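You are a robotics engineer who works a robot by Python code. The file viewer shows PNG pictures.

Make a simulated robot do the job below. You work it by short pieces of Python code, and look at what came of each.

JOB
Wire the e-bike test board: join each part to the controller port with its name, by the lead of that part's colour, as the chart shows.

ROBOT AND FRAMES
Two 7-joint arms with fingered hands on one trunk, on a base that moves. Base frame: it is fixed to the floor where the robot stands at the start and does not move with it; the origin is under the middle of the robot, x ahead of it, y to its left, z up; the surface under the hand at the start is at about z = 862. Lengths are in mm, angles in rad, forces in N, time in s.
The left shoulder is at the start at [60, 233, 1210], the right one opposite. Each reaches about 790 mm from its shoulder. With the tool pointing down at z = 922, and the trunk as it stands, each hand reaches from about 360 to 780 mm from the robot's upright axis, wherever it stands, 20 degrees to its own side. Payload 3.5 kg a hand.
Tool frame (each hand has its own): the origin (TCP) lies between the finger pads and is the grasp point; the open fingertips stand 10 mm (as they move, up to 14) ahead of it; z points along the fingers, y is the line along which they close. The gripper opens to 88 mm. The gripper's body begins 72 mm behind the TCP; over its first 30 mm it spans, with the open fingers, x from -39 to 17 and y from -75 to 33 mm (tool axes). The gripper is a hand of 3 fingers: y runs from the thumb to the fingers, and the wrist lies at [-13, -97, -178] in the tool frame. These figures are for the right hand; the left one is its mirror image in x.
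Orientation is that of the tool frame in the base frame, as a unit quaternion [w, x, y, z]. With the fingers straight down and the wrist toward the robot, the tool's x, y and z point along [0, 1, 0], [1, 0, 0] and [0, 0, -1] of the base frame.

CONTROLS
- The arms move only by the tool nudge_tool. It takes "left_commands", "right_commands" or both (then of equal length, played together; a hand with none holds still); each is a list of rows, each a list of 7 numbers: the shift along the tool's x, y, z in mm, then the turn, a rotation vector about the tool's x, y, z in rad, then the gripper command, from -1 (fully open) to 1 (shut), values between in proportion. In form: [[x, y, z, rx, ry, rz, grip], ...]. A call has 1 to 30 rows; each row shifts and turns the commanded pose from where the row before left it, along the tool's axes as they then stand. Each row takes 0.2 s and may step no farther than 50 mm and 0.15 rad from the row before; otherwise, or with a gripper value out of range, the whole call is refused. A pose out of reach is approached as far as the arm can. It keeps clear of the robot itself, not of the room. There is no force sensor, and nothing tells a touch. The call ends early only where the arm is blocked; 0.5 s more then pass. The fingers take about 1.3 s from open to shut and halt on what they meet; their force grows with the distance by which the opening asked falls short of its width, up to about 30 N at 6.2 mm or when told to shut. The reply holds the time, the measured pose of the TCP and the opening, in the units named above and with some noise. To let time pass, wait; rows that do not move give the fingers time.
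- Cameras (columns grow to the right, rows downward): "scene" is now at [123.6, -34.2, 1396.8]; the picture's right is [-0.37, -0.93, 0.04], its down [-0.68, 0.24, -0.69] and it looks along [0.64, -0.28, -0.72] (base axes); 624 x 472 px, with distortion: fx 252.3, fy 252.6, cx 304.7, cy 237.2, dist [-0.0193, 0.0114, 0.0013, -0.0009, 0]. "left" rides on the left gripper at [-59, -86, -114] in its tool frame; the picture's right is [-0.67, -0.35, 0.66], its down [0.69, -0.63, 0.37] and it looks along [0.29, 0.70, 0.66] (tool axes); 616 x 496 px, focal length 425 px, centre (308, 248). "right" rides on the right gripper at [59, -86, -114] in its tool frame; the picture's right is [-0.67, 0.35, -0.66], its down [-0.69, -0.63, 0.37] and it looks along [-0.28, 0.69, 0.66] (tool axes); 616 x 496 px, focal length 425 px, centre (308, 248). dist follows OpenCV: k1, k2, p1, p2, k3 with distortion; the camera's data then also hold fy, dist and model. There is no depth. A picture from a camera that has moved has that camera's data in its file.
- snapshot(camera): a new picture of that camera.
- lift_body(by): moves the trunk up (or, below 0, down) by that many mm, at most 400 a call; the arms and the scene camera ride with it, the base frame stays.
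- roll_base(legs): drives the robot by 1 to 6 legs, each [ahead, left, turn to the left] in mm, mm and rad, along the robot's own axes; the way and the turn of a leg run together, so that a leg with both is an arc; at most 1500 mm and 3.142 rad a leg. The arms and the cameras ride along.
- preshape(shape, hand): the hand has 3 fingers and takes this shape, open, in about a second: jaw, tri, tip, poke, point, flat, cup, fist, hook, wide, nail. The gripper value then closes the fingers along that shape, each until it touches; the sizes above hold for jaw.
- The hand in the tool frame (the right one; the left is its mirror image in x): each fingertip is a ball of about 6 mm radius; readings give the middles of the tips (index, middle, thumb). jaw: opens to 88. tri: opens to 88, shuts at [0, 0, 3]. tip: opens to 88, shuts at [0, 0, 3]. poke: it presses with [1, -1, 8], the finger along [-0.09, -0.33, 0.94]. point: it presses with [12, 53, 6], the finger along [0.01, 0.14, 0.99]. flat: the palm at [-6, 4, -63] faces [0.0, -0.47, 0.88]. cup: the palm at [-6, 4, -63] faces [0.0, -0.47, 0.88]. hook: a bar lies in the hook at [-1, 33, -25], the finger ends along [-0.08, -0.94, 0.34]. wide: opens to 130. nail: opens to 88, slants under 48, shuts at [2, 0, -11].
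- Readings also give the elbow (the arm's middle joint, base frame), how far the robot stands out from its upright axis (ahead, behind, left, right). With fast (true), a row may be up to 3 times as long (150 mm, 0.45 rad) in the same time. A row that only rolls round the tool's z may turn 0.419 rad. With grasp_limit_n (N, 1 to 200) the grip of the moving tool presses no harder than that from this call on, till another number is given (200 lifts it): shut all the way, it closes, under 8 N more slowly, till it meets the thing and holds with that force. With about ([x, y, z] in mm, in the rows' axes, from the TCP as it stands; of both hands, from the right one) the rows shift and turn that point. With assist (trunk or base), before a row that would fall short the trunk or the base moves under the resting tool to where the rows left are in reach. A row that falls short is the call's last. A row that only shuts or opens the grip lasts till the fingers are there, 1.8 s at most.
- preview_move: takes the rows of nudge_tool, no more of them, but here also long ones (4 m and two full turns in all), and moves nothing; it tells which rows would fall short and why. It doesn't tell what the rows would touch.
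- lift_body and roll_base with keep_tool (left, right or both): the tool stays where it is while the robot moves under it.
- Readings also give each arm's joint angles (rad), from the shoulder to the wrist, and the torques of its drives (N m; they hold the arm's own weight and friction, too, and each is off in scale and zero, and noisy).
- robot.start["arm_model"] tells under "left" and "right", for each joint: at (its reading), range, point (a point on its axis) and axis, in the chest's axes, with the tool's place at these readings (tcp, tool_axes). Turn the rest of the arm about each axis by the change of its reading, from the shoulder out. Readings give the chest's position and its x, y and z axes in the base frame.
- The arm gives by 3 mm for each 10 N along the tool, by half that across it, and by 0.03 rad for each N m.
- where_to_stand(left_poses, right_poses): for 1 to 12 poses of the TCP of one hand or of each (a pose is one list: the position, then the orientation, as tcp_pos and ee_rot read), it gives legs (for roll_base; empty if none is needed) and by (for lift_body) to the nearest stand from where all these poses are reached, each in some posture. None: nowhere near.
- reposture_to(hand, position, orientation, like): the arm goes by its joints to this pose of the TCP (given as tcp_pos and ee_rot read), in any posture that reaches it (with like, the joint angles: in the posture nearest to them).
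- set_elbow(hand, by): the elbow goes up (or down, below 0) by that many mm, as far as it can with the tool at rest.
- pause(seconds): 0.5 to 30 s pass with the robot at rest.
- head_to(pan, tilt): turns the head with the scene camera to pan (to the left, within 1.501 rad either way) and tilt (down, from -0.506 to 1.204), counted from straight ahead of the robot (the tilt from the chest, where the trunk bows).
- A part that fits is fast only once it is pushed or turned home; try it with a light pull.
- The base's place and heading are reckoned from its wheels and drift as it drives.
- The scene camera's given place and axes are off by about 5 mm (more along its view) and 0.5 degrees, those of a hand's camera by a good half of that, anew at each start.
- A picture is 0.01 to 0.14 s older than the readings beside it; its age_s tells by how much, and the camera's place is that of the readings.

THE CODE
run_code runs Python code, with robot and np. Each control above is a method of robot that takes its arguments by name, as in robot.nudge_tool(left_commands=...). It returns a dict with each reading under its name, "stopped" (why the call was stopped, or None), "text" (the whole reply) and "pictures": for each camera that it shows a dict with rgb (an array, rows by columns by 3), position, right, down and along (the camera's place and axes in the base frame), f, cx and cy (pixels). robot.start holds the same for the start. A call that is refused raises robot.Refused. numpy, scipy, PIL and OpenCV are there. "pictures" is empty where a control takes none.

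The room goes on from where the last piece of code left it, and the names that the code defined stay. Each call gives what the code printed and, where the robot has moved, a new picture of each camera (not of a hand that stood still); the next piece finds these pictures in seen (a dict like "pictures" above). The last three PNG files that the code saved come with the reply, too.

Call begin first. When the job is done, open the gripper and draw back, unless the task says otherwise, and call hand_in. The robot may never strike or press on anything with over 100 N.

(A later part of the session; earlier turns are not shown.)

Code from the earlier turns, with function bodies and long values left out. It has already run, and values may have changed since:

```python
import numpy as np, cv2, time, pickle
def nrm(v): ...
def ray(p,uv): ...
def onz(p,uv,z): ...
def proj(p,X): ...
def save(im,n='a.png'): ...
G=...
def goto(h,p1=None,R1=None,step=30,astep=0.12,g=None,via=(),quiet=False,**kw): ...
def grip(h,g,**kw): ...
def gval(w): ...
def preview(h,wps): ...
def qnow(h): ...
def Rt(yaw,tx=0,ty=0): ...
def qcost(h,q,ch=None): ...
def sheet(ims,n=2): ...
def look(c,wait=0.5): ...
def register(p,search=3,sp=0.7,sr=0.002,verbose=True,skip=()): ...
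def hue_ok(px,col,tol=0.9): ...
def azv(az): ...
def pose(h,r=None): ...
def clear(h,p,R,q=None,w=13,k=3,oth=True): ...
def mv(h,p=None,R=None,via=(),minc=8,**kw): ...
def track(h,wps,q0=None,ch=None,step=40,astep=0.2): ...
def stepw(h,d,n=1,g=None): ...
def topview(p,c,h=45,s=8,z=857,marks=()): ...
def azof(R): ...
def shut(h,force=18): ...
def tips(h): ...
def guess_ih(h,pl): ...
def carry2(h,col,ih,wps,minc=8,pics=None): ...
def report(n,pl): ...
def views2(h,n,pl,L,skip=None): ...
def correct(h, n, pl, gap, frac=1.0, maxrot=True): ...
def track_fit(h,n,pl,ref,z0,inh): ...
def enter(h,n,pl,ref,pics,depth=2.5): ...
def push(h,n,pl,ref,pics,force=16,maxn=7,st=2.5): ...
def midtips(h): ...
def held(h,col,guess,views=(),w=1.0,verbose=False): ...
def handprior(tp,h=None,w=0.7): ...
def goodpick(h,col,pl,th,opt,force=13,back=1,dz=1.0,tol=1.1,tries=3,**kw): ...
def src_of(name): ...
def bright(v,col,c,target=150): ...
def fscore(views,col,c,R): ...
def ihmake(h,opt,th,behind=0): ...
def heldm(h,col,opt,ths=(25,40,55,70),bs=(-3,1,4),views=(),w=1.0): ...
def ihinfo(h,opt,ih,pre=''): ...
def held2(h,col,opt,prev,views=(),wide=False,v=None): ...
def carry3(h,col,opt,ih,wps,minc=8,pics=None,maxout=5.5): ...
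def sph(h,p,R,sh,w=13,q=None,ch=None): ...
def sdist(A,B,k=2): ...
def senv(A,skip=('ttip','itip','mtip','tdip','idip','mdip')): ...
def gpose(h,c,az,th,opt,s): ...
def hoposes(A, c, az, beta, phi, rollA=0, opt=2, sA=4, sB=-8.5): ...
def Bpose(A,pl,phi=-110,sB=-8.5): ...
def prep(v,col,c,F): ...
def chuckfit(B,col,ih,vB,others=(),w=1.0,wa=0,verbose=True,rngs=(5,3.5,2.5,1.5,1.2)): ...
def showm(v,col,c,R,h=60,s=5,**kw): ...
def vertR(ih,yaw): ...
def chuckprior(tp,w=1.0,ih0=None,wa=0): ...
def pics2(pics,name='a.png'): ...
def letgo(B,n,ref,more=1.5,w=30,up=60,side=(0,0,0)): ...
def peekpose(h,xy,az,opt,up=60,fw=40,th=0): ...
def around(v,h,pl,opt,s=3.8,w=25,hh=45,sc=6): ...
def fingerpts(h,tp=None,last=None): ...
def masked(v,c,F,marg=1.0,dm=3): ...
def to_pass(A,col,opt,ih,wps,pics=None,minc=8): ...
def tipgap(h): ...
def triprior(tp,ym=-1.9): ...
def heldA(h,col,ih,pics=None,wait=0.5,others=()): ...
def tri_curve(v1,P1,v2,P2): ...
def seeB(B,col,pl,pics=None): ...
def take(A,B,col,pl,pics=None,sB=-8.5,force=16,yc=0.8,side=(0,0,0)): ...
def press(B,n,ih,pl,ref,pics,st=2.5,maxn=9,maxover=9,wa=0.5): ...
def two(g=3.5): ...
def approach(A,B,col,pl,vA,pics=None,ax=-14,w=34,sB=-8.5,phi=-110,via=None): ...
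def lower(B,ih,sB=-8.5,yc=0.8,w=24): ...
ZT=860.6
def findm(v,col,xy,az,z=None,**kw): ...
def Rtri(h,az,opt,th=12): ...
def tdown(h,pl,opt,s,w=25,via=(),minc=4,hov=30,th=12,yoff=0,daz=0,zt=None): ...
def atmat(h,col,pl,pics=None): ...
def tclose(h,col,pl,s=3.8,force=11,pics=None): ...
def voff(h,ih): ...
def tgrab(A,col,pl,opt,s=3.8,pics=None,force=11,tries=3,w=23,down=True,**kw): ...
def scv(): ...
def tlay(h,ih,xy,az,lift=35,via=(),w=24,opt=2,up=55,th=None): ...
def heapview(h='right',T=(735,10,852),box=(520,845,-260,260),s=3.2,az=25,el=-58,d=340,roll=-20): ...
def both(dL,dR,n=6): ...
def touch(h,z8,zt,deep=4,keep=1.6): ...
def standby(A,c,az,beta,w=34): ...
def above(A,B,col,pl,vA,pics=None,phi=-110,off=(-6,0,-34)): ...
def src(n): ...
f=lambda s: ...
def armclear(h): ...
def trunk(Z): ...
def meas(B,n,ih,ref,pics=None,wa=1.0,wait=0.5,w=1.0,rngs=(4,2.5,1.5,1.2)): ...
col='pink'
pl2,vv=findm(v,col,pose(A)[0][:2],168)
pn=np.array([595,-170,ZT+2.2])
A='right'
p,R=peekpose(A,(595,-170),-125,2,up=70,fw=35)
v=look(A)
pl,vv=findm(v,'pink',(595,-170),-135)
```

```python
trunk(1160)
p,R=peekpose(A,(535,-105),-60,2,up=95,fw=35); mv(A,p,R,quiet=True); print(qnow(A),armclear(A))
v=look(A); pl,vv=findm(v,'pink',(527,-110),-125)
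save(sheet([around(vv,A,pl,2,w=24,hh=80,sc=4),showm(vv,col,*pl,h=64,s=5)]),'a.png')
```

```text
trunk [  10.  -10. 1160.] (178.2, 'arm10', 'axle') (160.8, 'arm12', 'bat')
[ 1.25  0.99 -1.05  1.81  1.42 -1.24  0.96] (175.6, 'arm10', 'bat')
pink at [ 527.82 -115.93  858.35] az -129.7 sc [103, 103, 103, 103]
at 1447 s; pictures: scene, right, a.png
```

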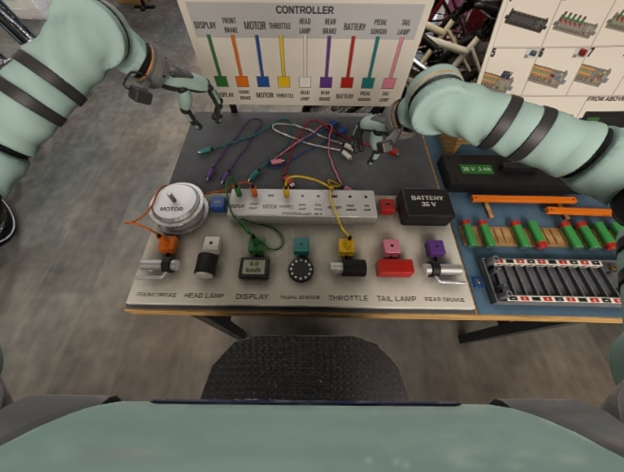

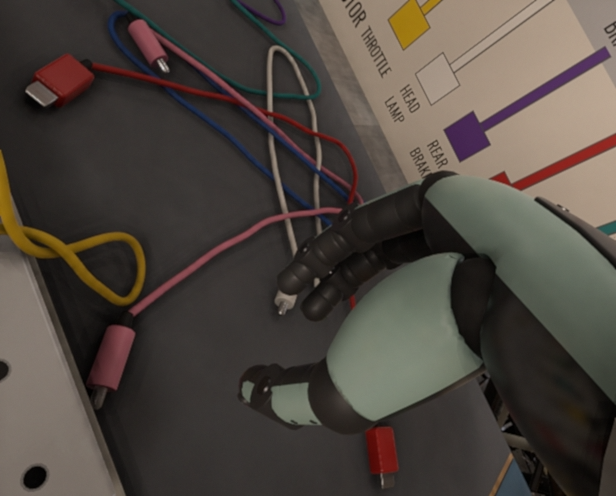

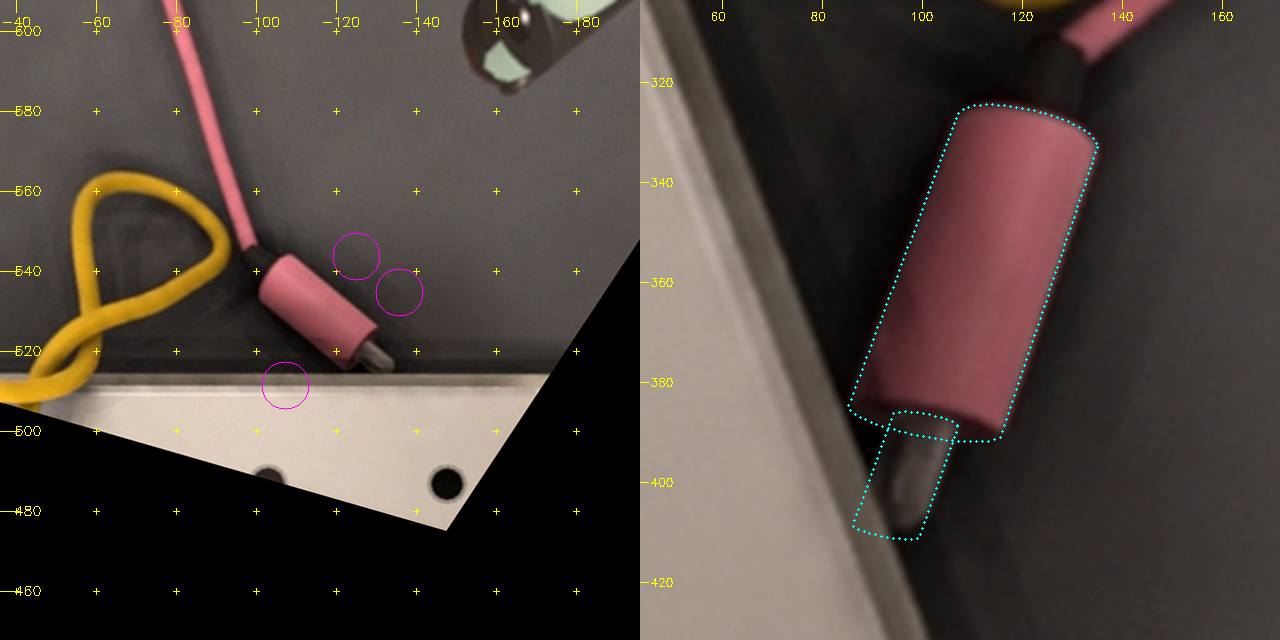

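```python
vPl=vv
pR,RR=pose('right'); mv('right',pR+[20,-90,30],RR,quiet=True)
trunk(1125)
p,R=peekpose('left',(627,72),260,1,up=75,fw=35); mv('left',p,R,quiet=True); print(qnow('left'),armclear('left'))
v=look('left'); plr,vv=findm(v,'pink',(627,72),-80)
save(sheet([around(vv,'left',plr,1,w=22,hh=70,sc=5),showm(vv,col,*plr,h=70,s=5)]),'a.png')
```

```text
trunk [  21.  -10. 1125.] (165.7, 'arm2', 'parts') (144.5, 'arm13', 'stand')
[ 1.33  0.75 -0.92  1.5   1.32 -1.51  1.24] (97.2, 'arm8', 'axle')
pink at [625.09  75.18 858.27] az -77.7 sc [106, 106, 106, 106]
at 1453 s; pictures: scene, right, left, a.png
```

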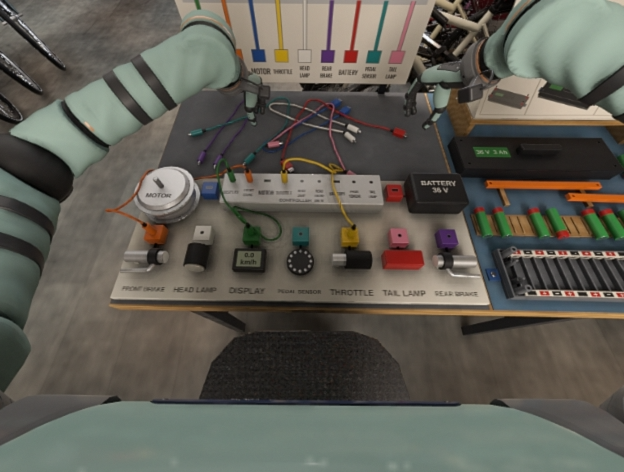

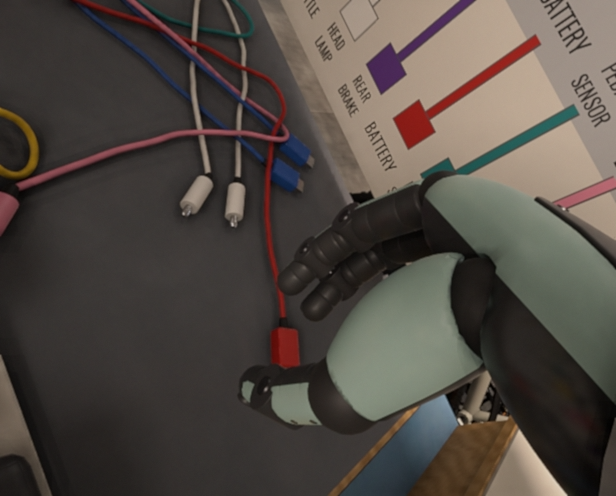

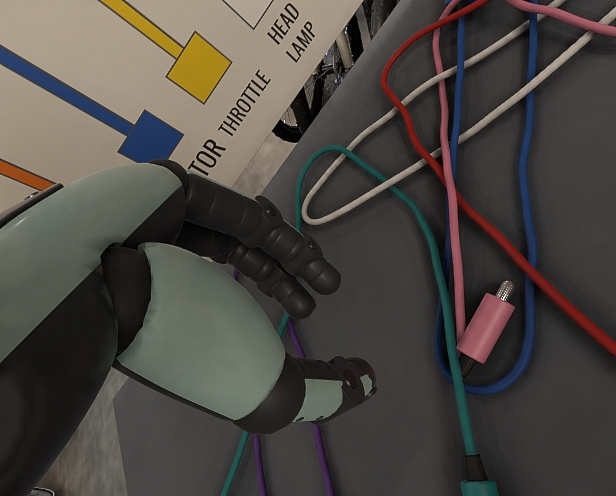

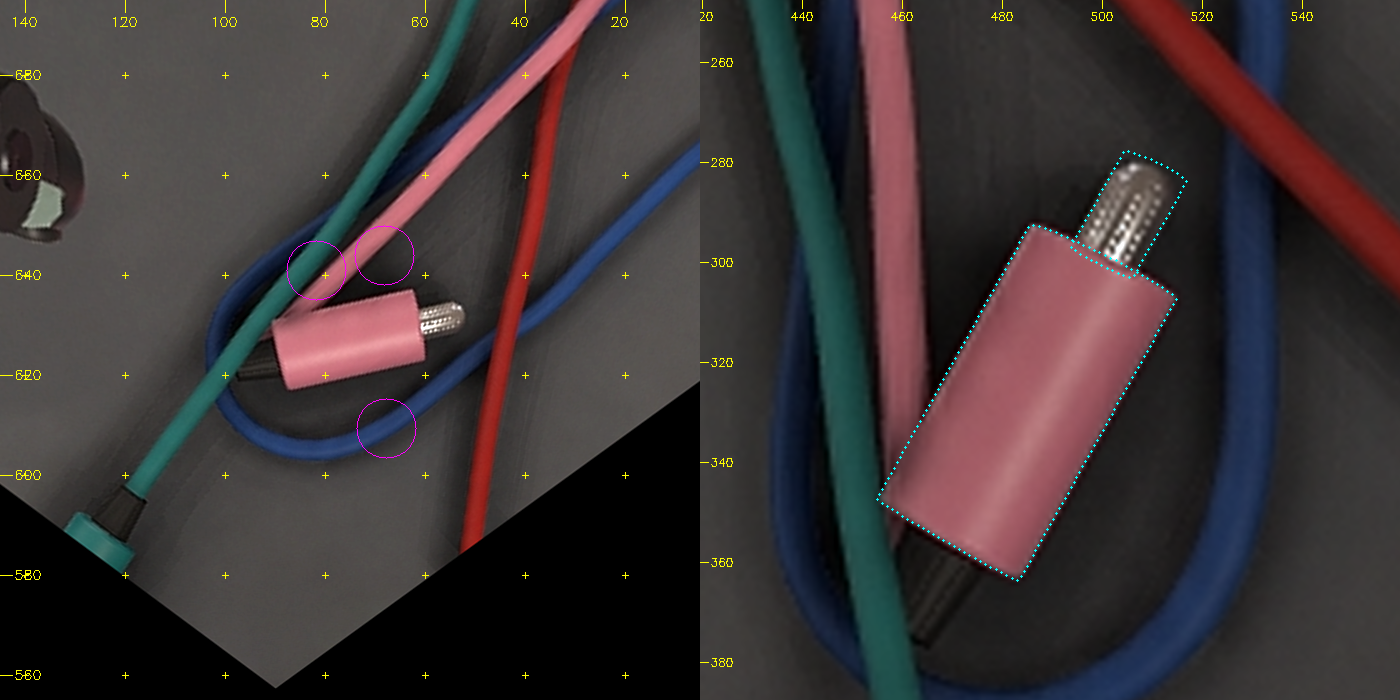

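```python
code='''
def peek(h,col,xy,az,opt,up=70,fw=35,paz=None,th=0,via=(),w=22,show=True,hh=60):
    p,R=peekpose(h,xy,az if paz is None else paz,opt,up=up,fw=fw,th=th); mv(h,p,R,via=via,quiet=True)
    pl,vv=findm(look(h),col,xy,az); G.vv=vv
    if show: save(sheet([around(vv,h,pl,opt,w=w,hh=hh,sc=5),showm(vv,col,*pl,h=hh,s=5)]),'b.png')
    return pl
def cableline(v,col,P,az,L=14,rng=9):
    # plane through the camera and the cable's centre line near P
    a=azv(az); img=v['rgb'].astype(np.uint8); pts=[]
    for t in np.linspace(-L,L,15):
        X=np.array(P,float)+a*t; u=proj(v,X); d=nrm(proj(v,X+a)-u); nn=np.array([-d[1],d[0]]); sc=v['f']/np.linalg.norm(X-v['position'])
        s=np.arange(-rng*sc,rng*sc,0.5); uv=u+s[:,None]*nn
        c=cv2.remap(img,uv[None,:,0].astype(np.float32),uv[None,:,1].astype(np.float32),cv2.INTER_LINEAR)[0]
        m=np.asarray(hue_ok(c.astype(float),col)).astype(int); e=np.diff(np.r_[0,m,0]); runs=[(i,j) for i,j in zip(np.where(e==1)[0],np.where(e==-1)[0]) if 2.5<(j-i)*0.5/sc<6.5]
        if runs:
            i,j=min(runs,key=lambda r:abs(s[(r[0]+r[1])//2])); pts.append(u+nn*(s[i]+s[j-1])/2)
    if len(pts)<5: raise RuntimeError('cable not seen')
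    D=np.array([ray(v,p) for p in pts]); n=np.linalg.svd(D)[2][2]; return n,np.array(pts)
def cable3(views,col,P,az,**kw):
    N=[];b=[]
    for v in views: n,_=cableline(v,col,P,az,**kw); N.append(n); b.append(n@v['position'])
    d=np.linalg.svd(np.array(N))[2][2]; d=d*np.sign(d@azv(az)); A_=np.vstack(N+[azv(az),[0,0,0.03]]); X=np.linalg.lstsq(A_,np.r_[b,azv(az)@np.array(P),0.03*P[2]],rcond=None)[0]
    print('cable',X.round(1),'dir',d.round(2),'az %.0f'%np.degrees(np.arctan2(d[1],d[0])),'angle %.0f'%np.degrees(np.arccos(abs(N[0]@N[-1])))); return X,d
'''
open('lib70.py','w').write(code); exec(code); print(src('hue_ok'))
pl=peek('left','teal',(578,130),148,2,paz=125)
```

```text
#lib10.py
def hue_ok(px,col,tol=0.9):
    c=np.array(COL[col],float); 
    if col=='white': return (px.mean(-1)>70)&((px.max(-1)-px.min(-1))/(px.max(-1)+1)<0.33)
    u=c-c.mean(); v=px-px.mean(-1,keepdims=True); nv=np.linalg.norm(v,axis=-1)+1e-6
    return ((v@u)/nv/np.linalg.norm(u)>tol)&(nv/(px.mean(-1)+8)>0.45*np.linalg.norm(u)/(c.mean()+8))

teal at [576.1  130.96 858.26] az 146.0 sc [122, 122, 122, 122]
at 1455 s; pictures: scene, left, b.png
```

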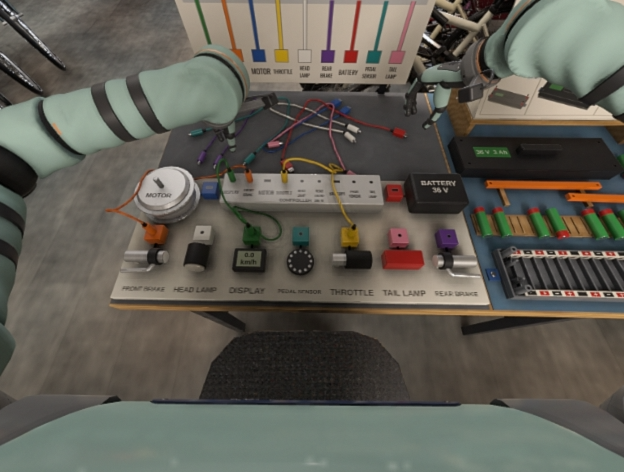

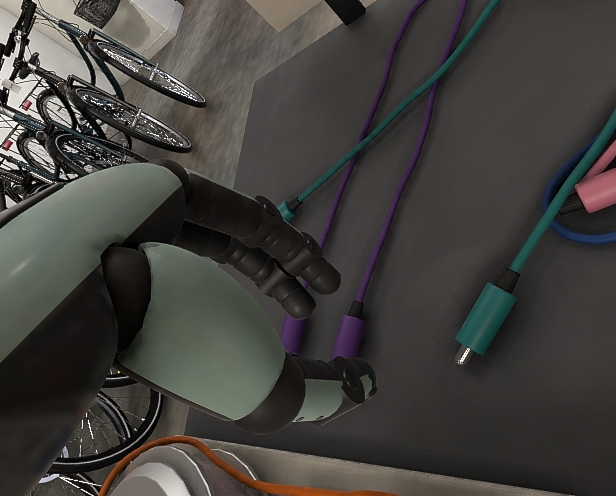

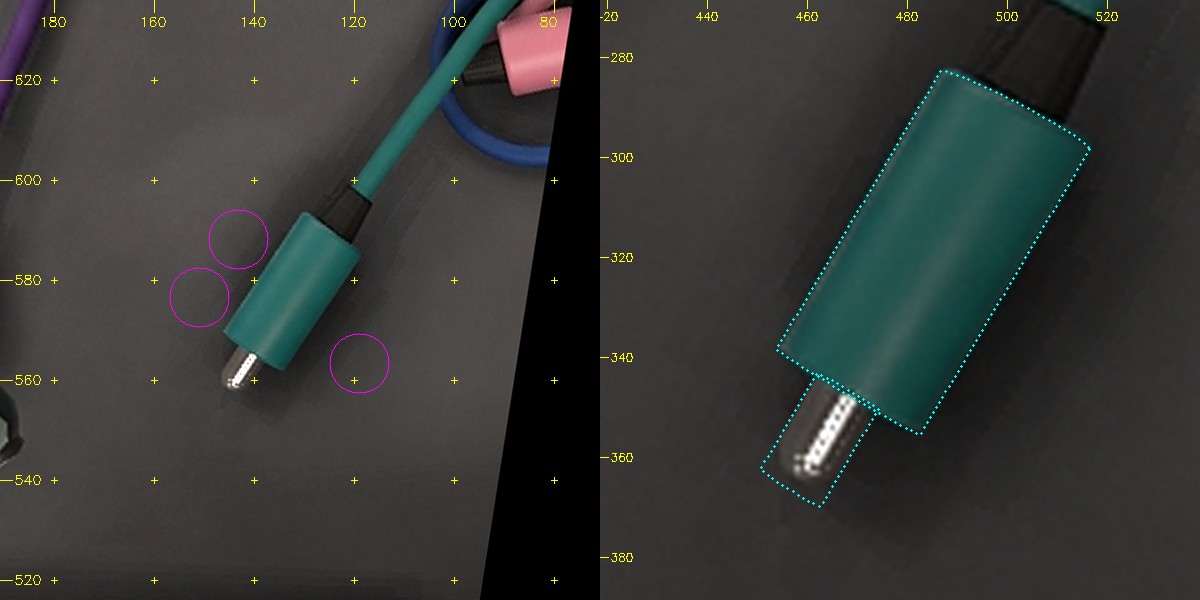

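```python
pics=[]
ih,q,v=tgrab('left','teal',pl,2,s=3,pics=pics,th=2,w=23,minc=2,tries=1)
tlay('left',ih,(636,205),112,lift=35,w=24,opt=2,up=70,th=2)
P=[662,56,859]
p,R=peekpose('left',P,135,2,up=75,fw=35); mv('left',p,R,quiet=True); v1=look('left')
p,R=peekpose('left',P,255,1,up=75,fw=35); mv('left',p,R,quiet=True); v2=look('left')
Xr,dr=cable3([v1,v2],'pink',P,-45)
Xb,db=cable3([v1,v2],'red',[655,38,858],180)
save(sheet([topview(v1,Xr,50,6,Xr[2],[(Xr,2)]),topview(v2,Xr,50,6,Xr[2],[(Xr,2)])]),'a.png')
```

```text
touch at 861.1 over 4.4 now 860.5
   down err [ 0.59  1.45 -0.22] [ 1.48  0.63 -1.32  1.5   1.7  -2.3   2.93]
   at mat: c [-5.01 -3.52  2.24] skew -2.1 s 4.9 sc 88
   at mat: c [-4.46 -1.24  2.39] skew -2.5 s 4.5 sc 91
   at mat: c [-1.63 -0.99  2.47] skew -2.2 s 1.6 sc 85
width 5.8 [[-8.1, 7.1, 3.1], [7.1, 8.3, 2.9], [-0.2, -12.0, 3.1]]
   in A [-1.5 -2.   2.5] [0.99, -0.01, 0.14] sc 37 gap 19.7 mid -2.1
   closed at z 861.8 offs [-1.6  0.5  0.4] w 5.8 i [-8.1  7.1  3.1] m [7.1 8.3 2.9] t [ -0.2 -12.    3.1]
   carried [19.6 -2.2]
cable [656.7  50.7 875.8] dir [ 0.73 -0.69  0.02] az -43 angle 7
cable [655.   37.7 861.4] dir [-0.99  0.16 -0.03] az 171 angle 20
at 1488 s; pictures: scene, left, a.png
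```

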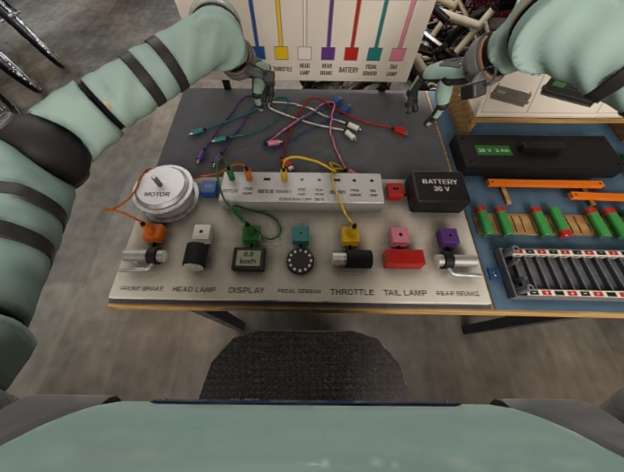

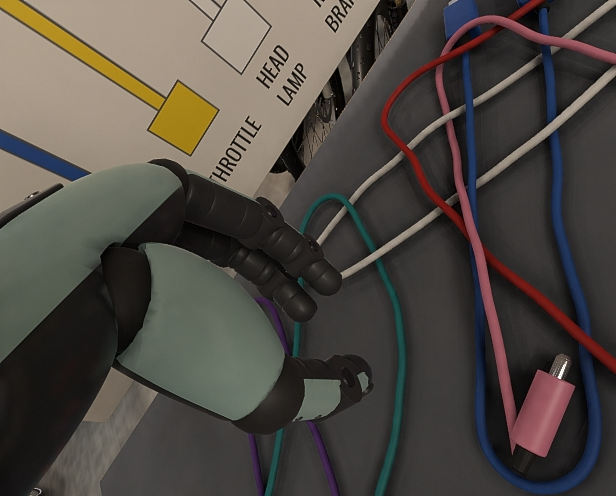

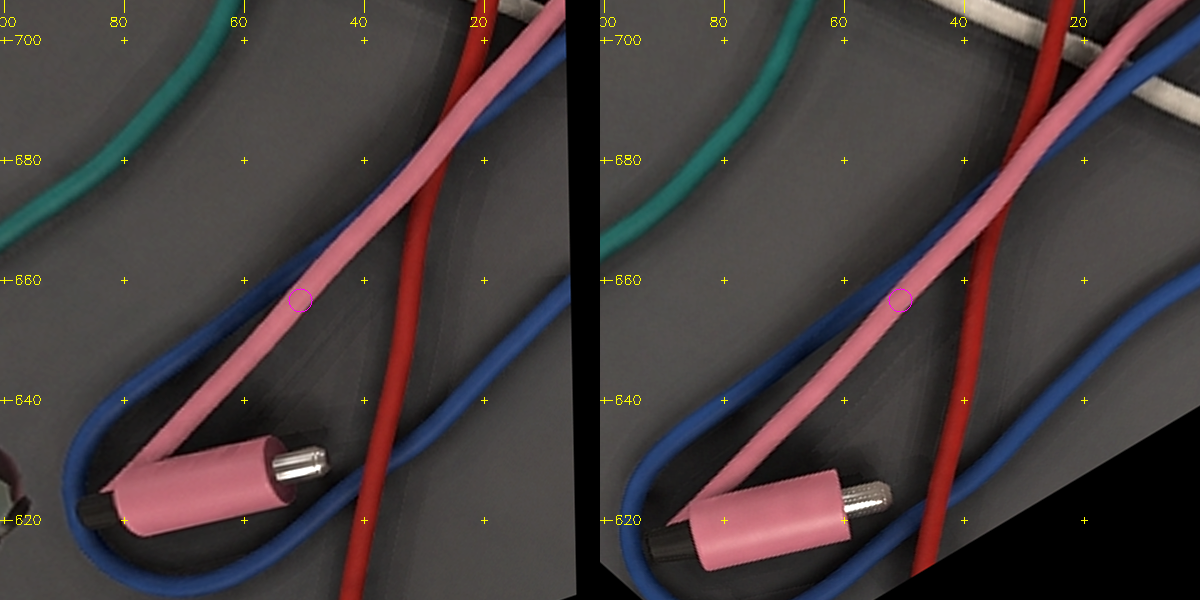

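```python
vL2=v2
mv('left',[600,190,1000],Rt(-10),quiet=True)
P=[605,-78,856]
p,R=peekpose('right',P,-50,2,up=75,fw=35); mv('right',p,R,quiet=True); v3=look('right')
p,R=peekpose('right',P,-150,2,up=75,fw=35); mv('right',p,R,quiet=True); v4=look('right'); print(qnow('right'))
Xl,dl=cable3([v3,v4],'pink',P,195)
for x,y in((585,-84),(630,-72),(655,-70)): cable3([v3,v4],'pink',[x,y,857],195)
Xr,dr=cable3([vL2,v3],'pink',[662,54,861],-45)
save(sheet([topview(v3,Xl,60,5,Xl[2],[(Xl,2)]),topview(v4,Xl,60,5,Xl[2],[(Xl,2)])]),'a.png')
```

```text
[ 1.8   0.57 -1.54  1.42  2.01 -2.19  3.02]
cable [605.3 -79.  852.7] dir [-0.96 -0.27  0.01] az -164 angle 27
cable [585.3 -85.2 852.5] dir [-0.95 -0.3  -0.02] az -162 angle 26
cable [630.4 -73.3 853.7] dir [-0.98 -0.2  -0.07] az -169 angle 29
Traceback (most recent call last):
  File "code236", line 7, in <module>
    for x,y in((585,-84),(630,-72),(655,-70)): cable3([v3,v4],'pink',[x,y,857],195)
                                               ~~~~~~^^^^^^^^^^^^^^^^^^^^^^^^^^^^^^
RuntimeError: cable not seen
at 1496 s; pictures: scene, right, left
```

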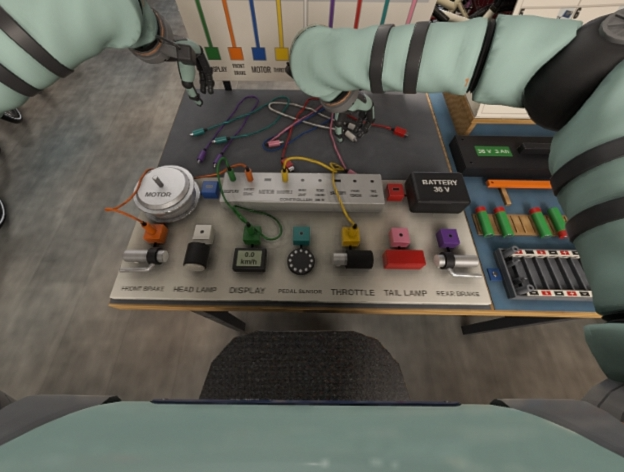

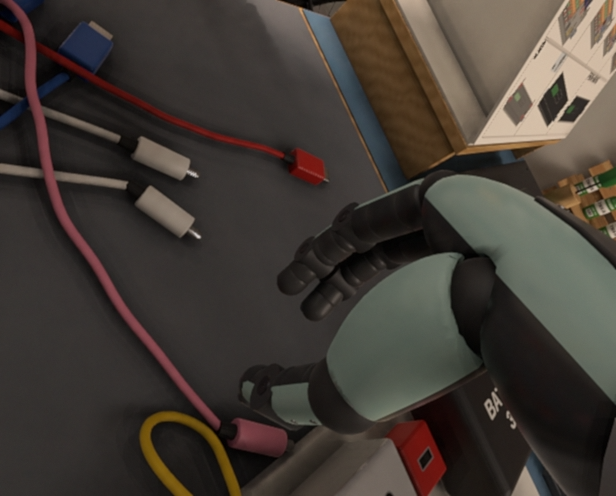

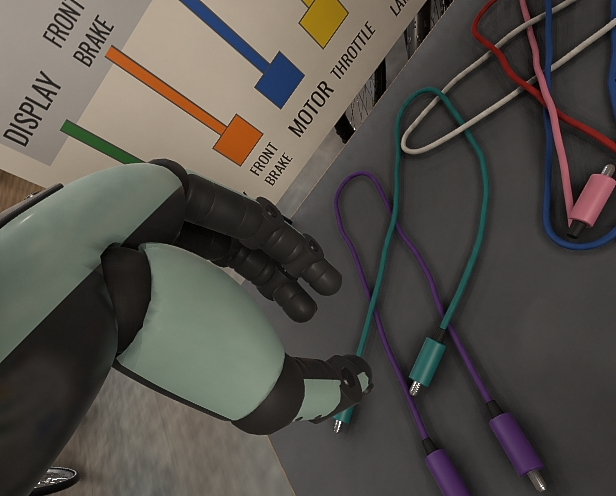

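```python
code='''
def cgrab(h,X,az,opt,w=12,force=6,th=0,z=None,lift=15,hov=30):
    R=Rtri(h,az,opt,th); p=np.array([X[0],X[1],0.])-R@[0,-0.5,2.8]; p[2]=ZT if z is None else z+2.8
    if abs(G.last[h+'_grip_width']-w)>2.5: grip(h,gval(w))
    mv(h,p+[0,0,hov],R,minc=2,quiet=True); t=preview(h,[(p,R)])['text']
    if not t.startswith('every'): raise RuntimeError(t[:300])
    goto(h,p+[0,0,16],R,step=8,quiet=True); e1=pose(h)[0]-p-[0,0,16]
    stepw(h,-e1*0.7+[0,0,-8],2); e2=pose(h)[0]-p-[0,0,8]; e=(e2+e1*0.3)/2; e[2]=0
    stepw(h,-e,1); z8=(p[2]+8+e2[2]+pose(h)[0][2])/2
    if z is None: touch(h,z8,p[2])
    else: stepw(h,[0,0,p[2]-z8],3)
    print('   down err',pose(h)[0]-p,qnow(h)); G.v0=look(h,0)
    shut(h,force)
    if lift: stepw(h,[0,0,lift],3); print(tips(h))
    v=look(h); f=lambda v:cv2.resize(np.clip(v['rgb'][250:430,220:400]*1.3,0,255).astype(np.uint8),None,fx=3,fy=3,interpolation=cv2.INTER_CUBIC)
    save(sheet([f(G.v0),f(v)]),'b.png')
'''
open('lib71.py','w').write(code); exec(code)
print(robot.start['arm_model']['right']['range'])
Xr,dr=cable3([vL2,v3],'pink',[662,54,861],-45)
cgrab('right',[630,-73.3,853.8],-150,2,w=14,force=6)
```

```text
[[-1.15192, 2.96706], [-0.40143, 2.56563], [-2.56563, 2.56563], [0.03491, 2.51327], [-2.86234, 2.86234], [-2.86234, 2.86234], [-3.00197, 3.00197]]
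cable [661.   53.  860.3] dir [ 0.71 -0.7   0.07] az -44 angle 32
   touch at 859.5 over 2.9 now 859.4
   down err [ 1.52  1.35 -1.2 ] [ 1.67  0.29 -1.52  0.91  1.71 -2.    2.73]
width 0.0 [[8.3, 1.4, 2.9], [-6.5, 3.1, 5.1], [0.7, -9.5, 3.4]]
w 0.0 i [8.3 1.4 2.9] m [-6.5  3.1  5.1] t [ 0.2 -7.9  4.4]
at 1507 s; pictures: scene, right, b.png
```

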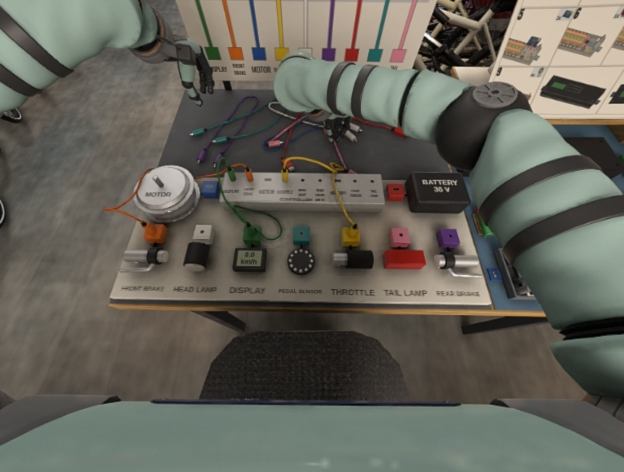

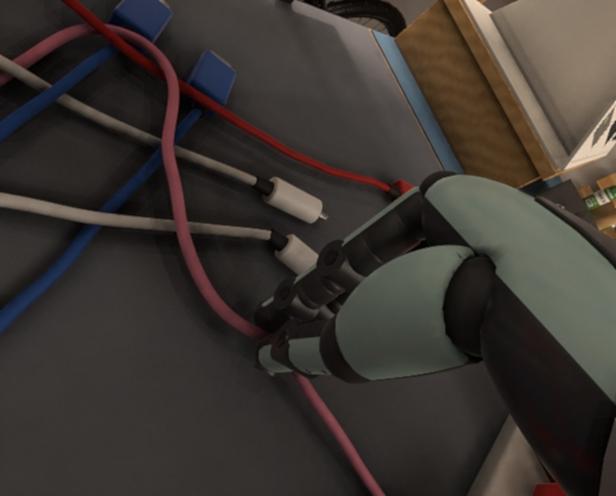

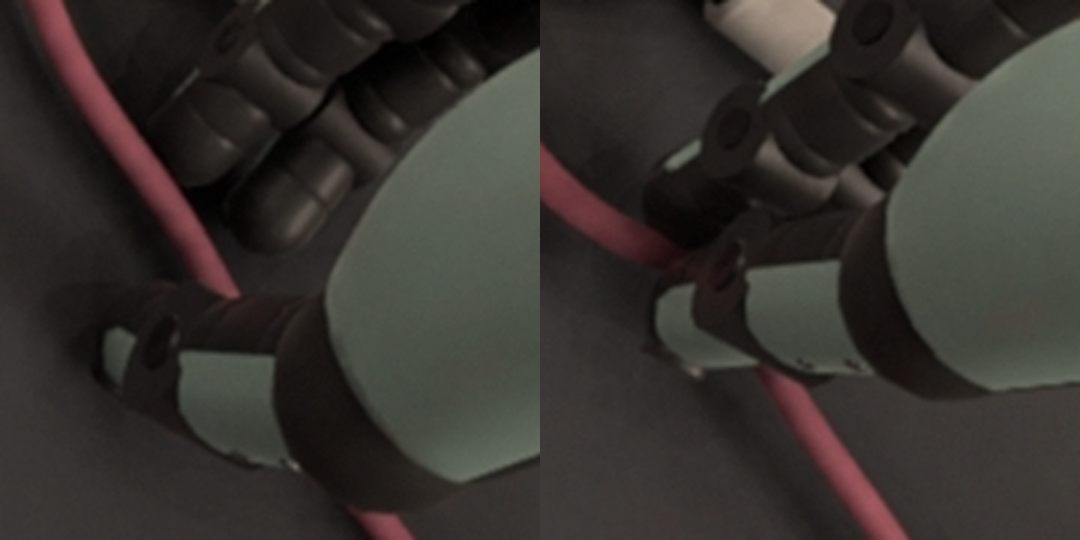

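```python
p,R=pose('right'); mv('right',p+[8,-12,35],R,step=10,quiet=True); print(tips('right')); va=look('right')
mv('right',[672,-150,925],Rtri('right',-125,2,0),step=12,astep=0.08,quiet=True); print(tips('right'),qnow('right'))
save(sheet([va,scv()]),'a.png')
```

```text
w 0.0 i [8.3 1.4 2.9] m [-6.5  3.1  5.1] t [ 0.2 -7.9  4.4]
w 0.0 i [8.3 1.4 2.9] m [-6.5  3.1  5.1] t [ 0.2 -7.9  4.4] [ 1.65  0.66 -1.39  1.22  1.48 -1.74  2.14]
at 1510 s; pictures: scene, right, a.png
```

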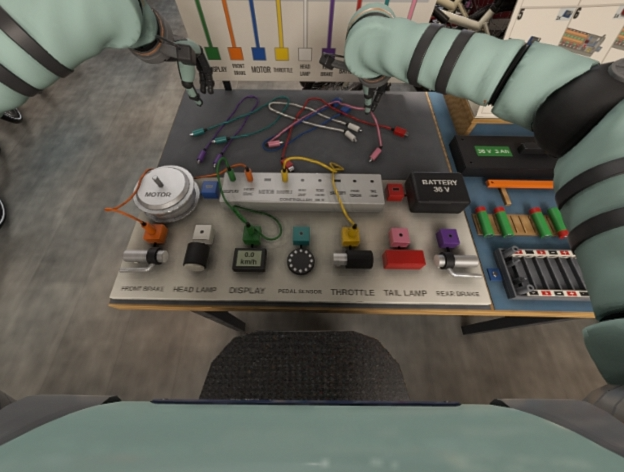

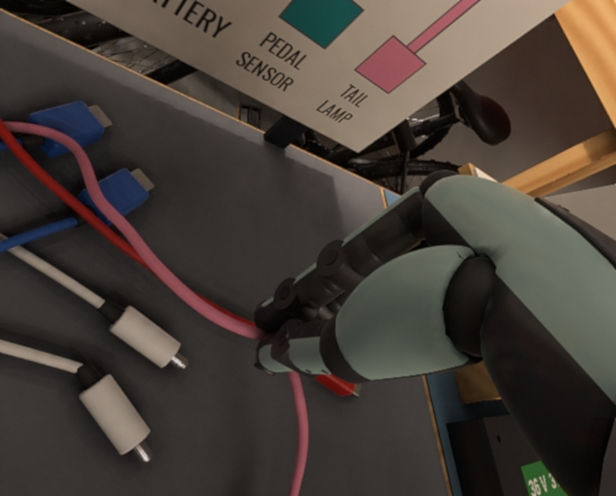

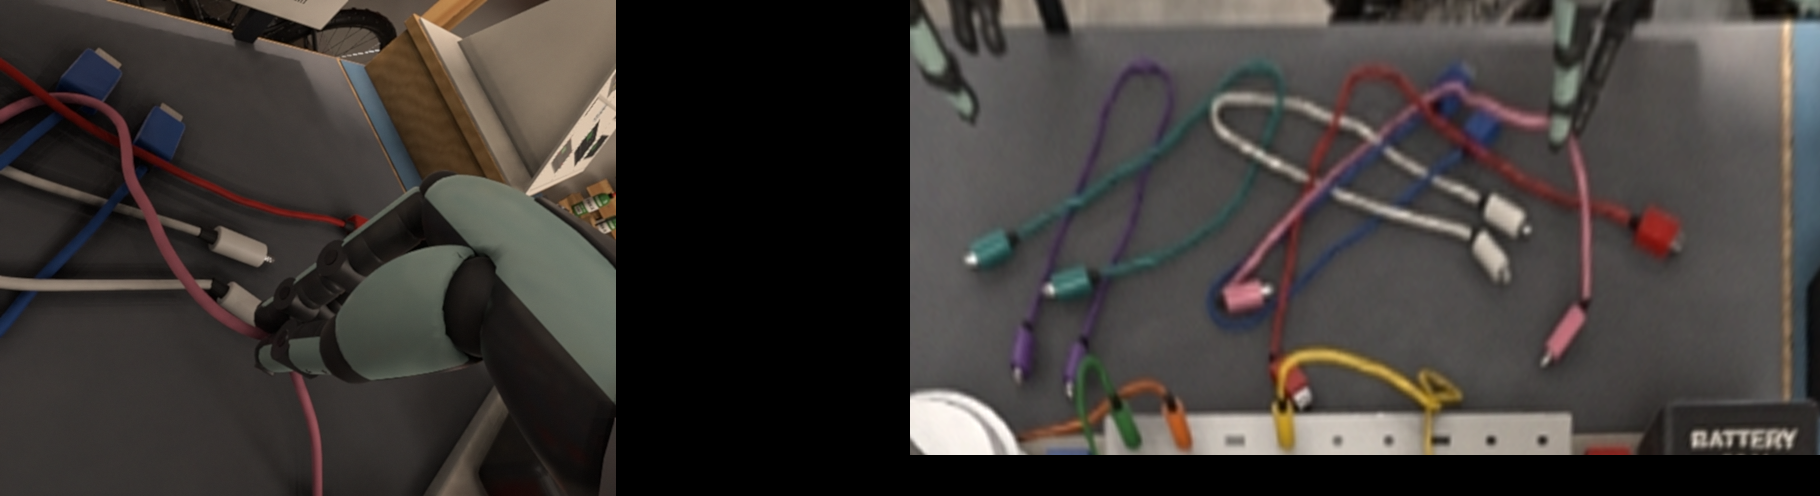

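```python
mv('right',[705,-160,960],Rtri('right',-95,2,0),step=12,astep=0.08,quiet=True); s1=scv()
mv('right',[735,-175,960],Rtri('right',-65,2,8),step=12,astep=0.08,quiet=True); print(tips('right'),qnow('right'))
save(sheet([s1,scv()]),'a.png')
```

```text
w 0.0 i [8.3 1.4 2.9] m [-6.5  3.1  5.1] t [ 0.2 -7.9  4.4] [ 1.56  0.72 -1.14  0.95  1.56 -1.09  0.43]
at 1515 s; pictures: scene, right, a.png
```

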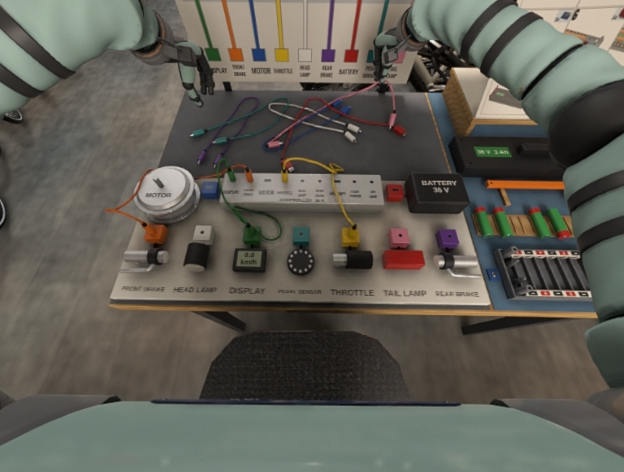

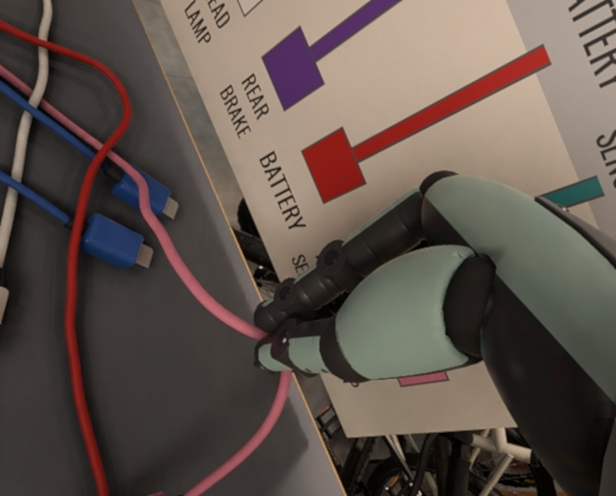

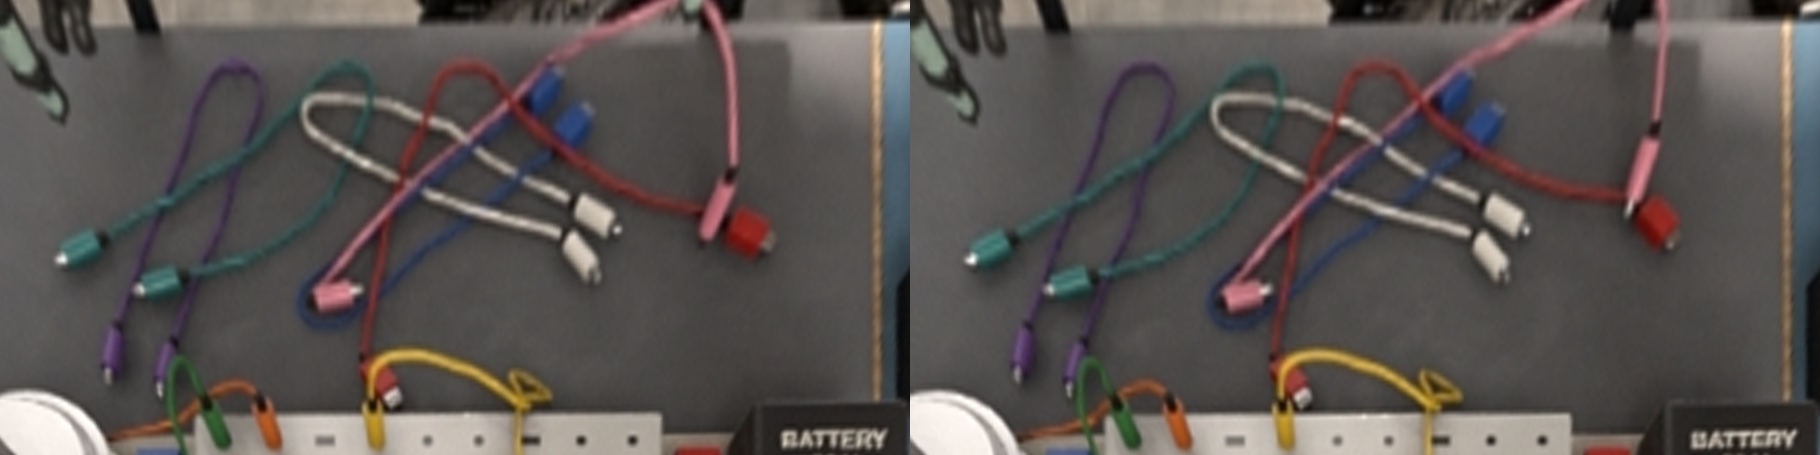

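```python
p,R=peekpose('left',[655,60],135,2,up=60,fw=35); mv('left',p,R,quiet=True); v1=look('left')
n_,pts=cableline(v1,'pink',[654,60,860],-45); X=onz(v1,pts[len(pts)//2],860); print(X,qnow('left'))
cgrab('left',X,135,2,w=12,force=6,z=861.5,lift=14)
```

```text
[655.03  61.01 860.  ] [ 1.58  0.52 -1.24  1.26  1.58 -2.11  2.52]
   down err [-0.72 -2.55 -0.2 ] [ 1.54  0.32 -1.27  0.95  1.36 -1.9   2.36]
width 0.0 [[-7.4, -0.8, 3.3], [6.9, 3.9, 4.1], [0.6, -6.9, 4.2]]
w 0.0 i [-7.4 -0.8  3.3] m [6.9 3.9 4.1] t [ 0.6 -6.9  4.2]
at 1527 s; pictures: scene, left, b.png
```

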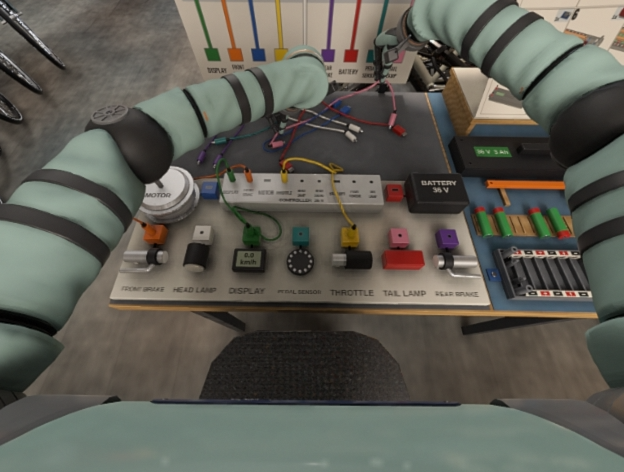

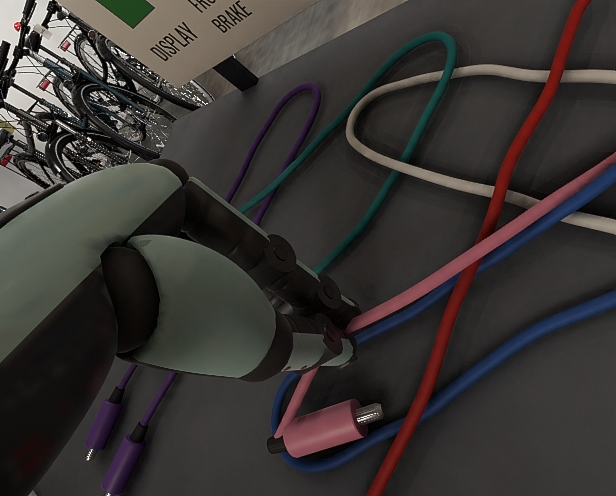

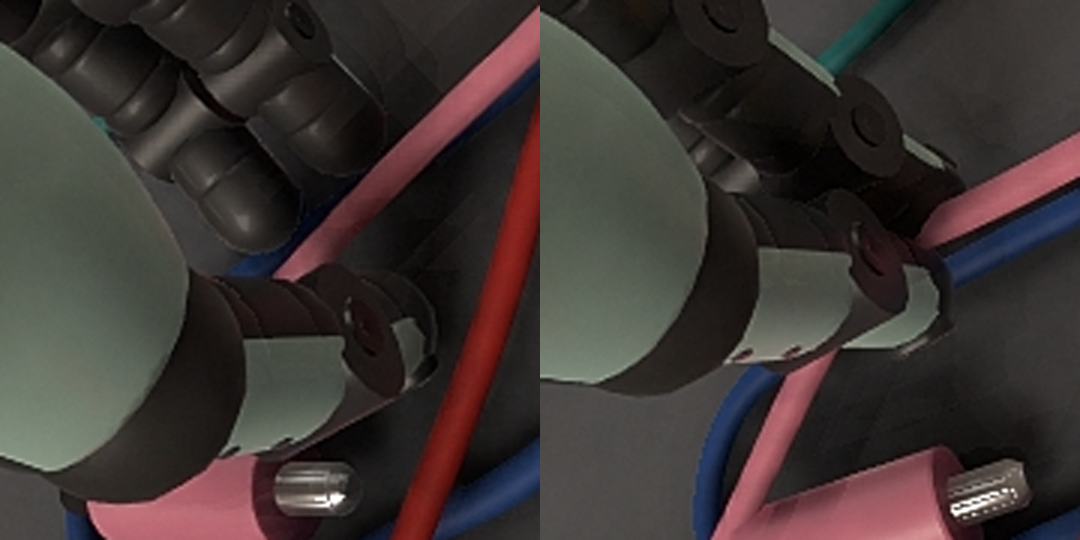

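```python
pL,RL=pose('left'); goto('left',pL+[-3,3,25],RL,step=10,quiet=True)
both([-40,42,14],(np.array([768,-118,925.]),Rtri('right',-65,2,20)),n=8)
print(qnow('right')); save(scv(),'a.png')
```

```text
Traceback (most recent call last):
  File "code241", line 2, in <module>
    both([-40,42,14],(np.array([768,-118,925.]),Rtri('right',-65,2,20)),n=8)
    ~~~~^^^^^^^^^^^^^^^^^^^^^^^^^^^^^^^^^^^^^^^^^^^^^^^^^^^^^^^^^^^^^^^^^^^^
RuntimeError: clearance right (-21.3, 'cam', 'left_cam')
at 1528 s; pictures: scene, left
```

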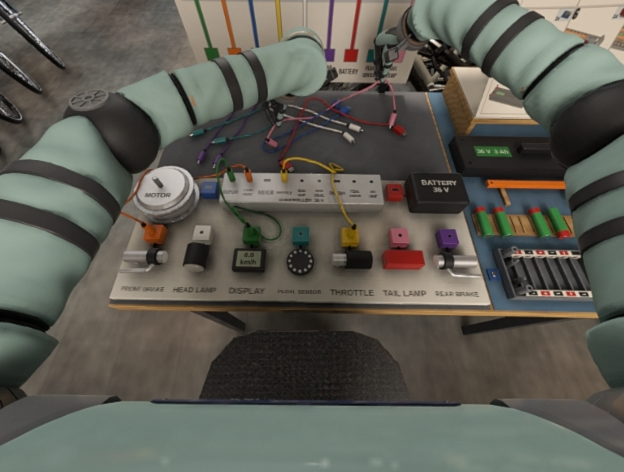

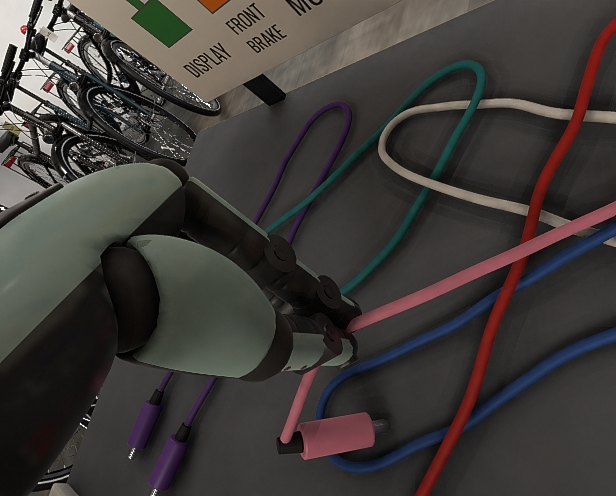

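```python
pL,RL=pose('left'); mv('left',pL+[0,6,0],Rtri('left',105,2,0),step=10,astep=0.08,quiet=True)
both([-18,24,8],(np.array([752,-148,942.]),Rtri('right',-65,2,13)),n=5)
both([-20,26,8],(np.array([768,-122,922.]),Rtri('right',-65,2,18)),n=5)
print(qnow('right'),clear('right',*pose('right'),qnow('right'))); save(scv(),'a.png')
```

```text
[634.  93. 910.] [ 750. -148.  941.] [ 7.6 -2.2] [10.2 -2.8]
[612. 119. 919.] [ 769. -121.  922.] [ 7.6 -2.2] [10.2 -2.8]
[ 1.61  0.46 -1.23  0.68  1.32 -0.95  0.42] [(35.6, 'mpip', 'chart'), (39.8, 'mdip', 'chart'), (42.4, 'ipip', 'chart')]
at 1535 s; pictures: scene, right, left, a.png
```

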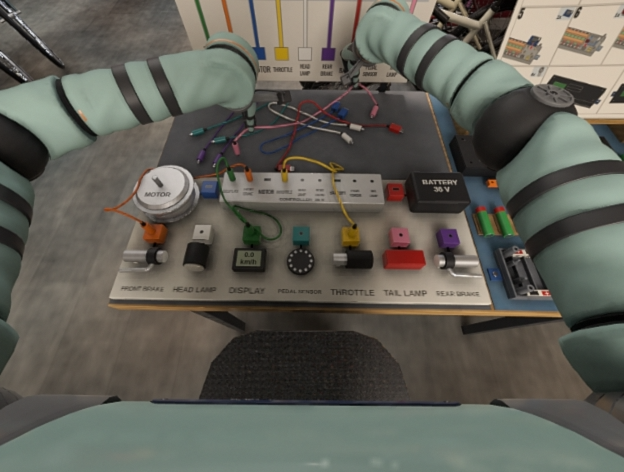

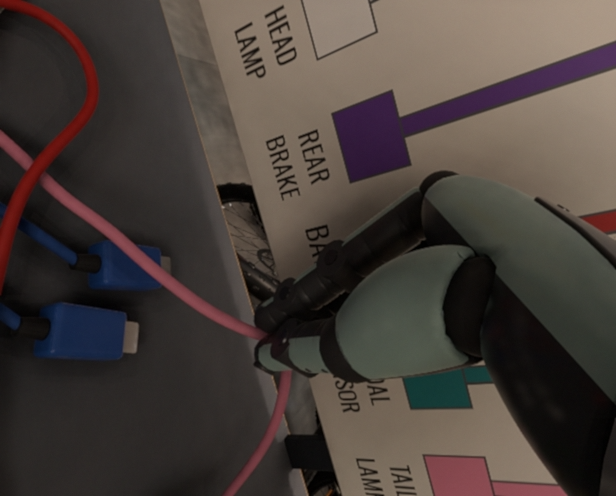

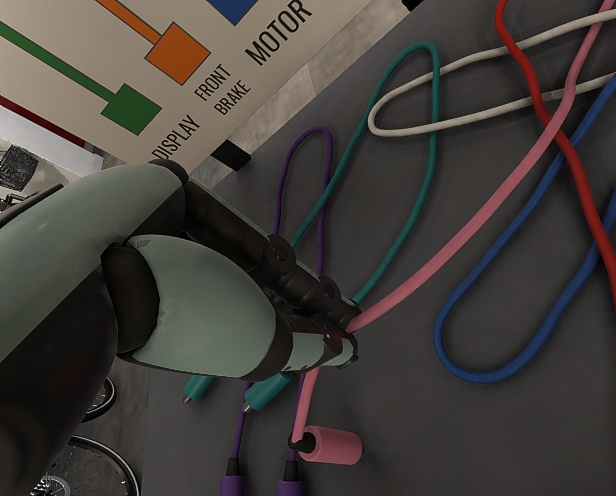

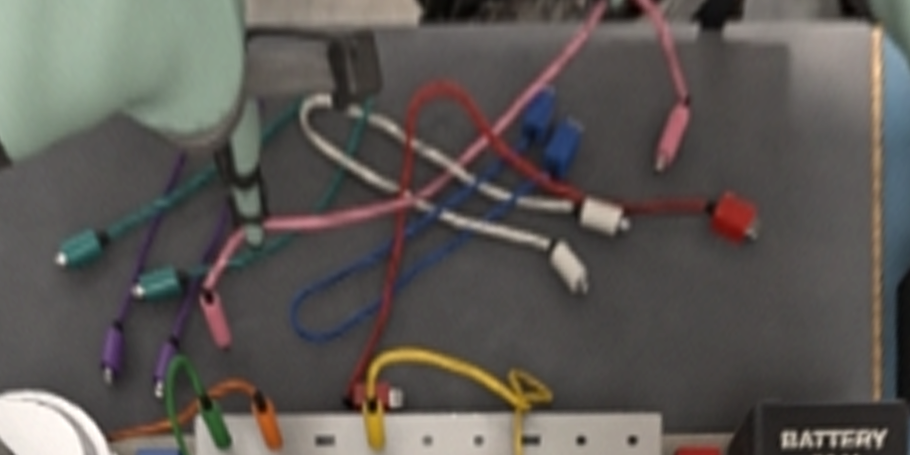

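```python
both([-8,10,4],(np.array([772,-125,885.]),Rtri('right',-65,2,18)),n=5)
grip('right',gval(24)); pR,RR=pose('right'); goto('right',pR+[-10,-5,45],RR,step=12,quiet=True)
pl=peek('right','white',(685,-115),-100,2,up=80,fw=45,hh=90); print(tips('left'))
```

```text
[606. 129. 922.] [ 773. -126.  886.] [ 7.6 -2.2] [10.2 -2.8]
white at [ 684.01 -131.7   858.43] az -108.2 sc [109, 109, 60, 54]
w 0.0 i [-7.4 -0.8  3.3] m [6.9 3.9 4.1] t [ 0.5 -6.   4.2]
at 1543 s; pictures: scene, right, left, b.png
```

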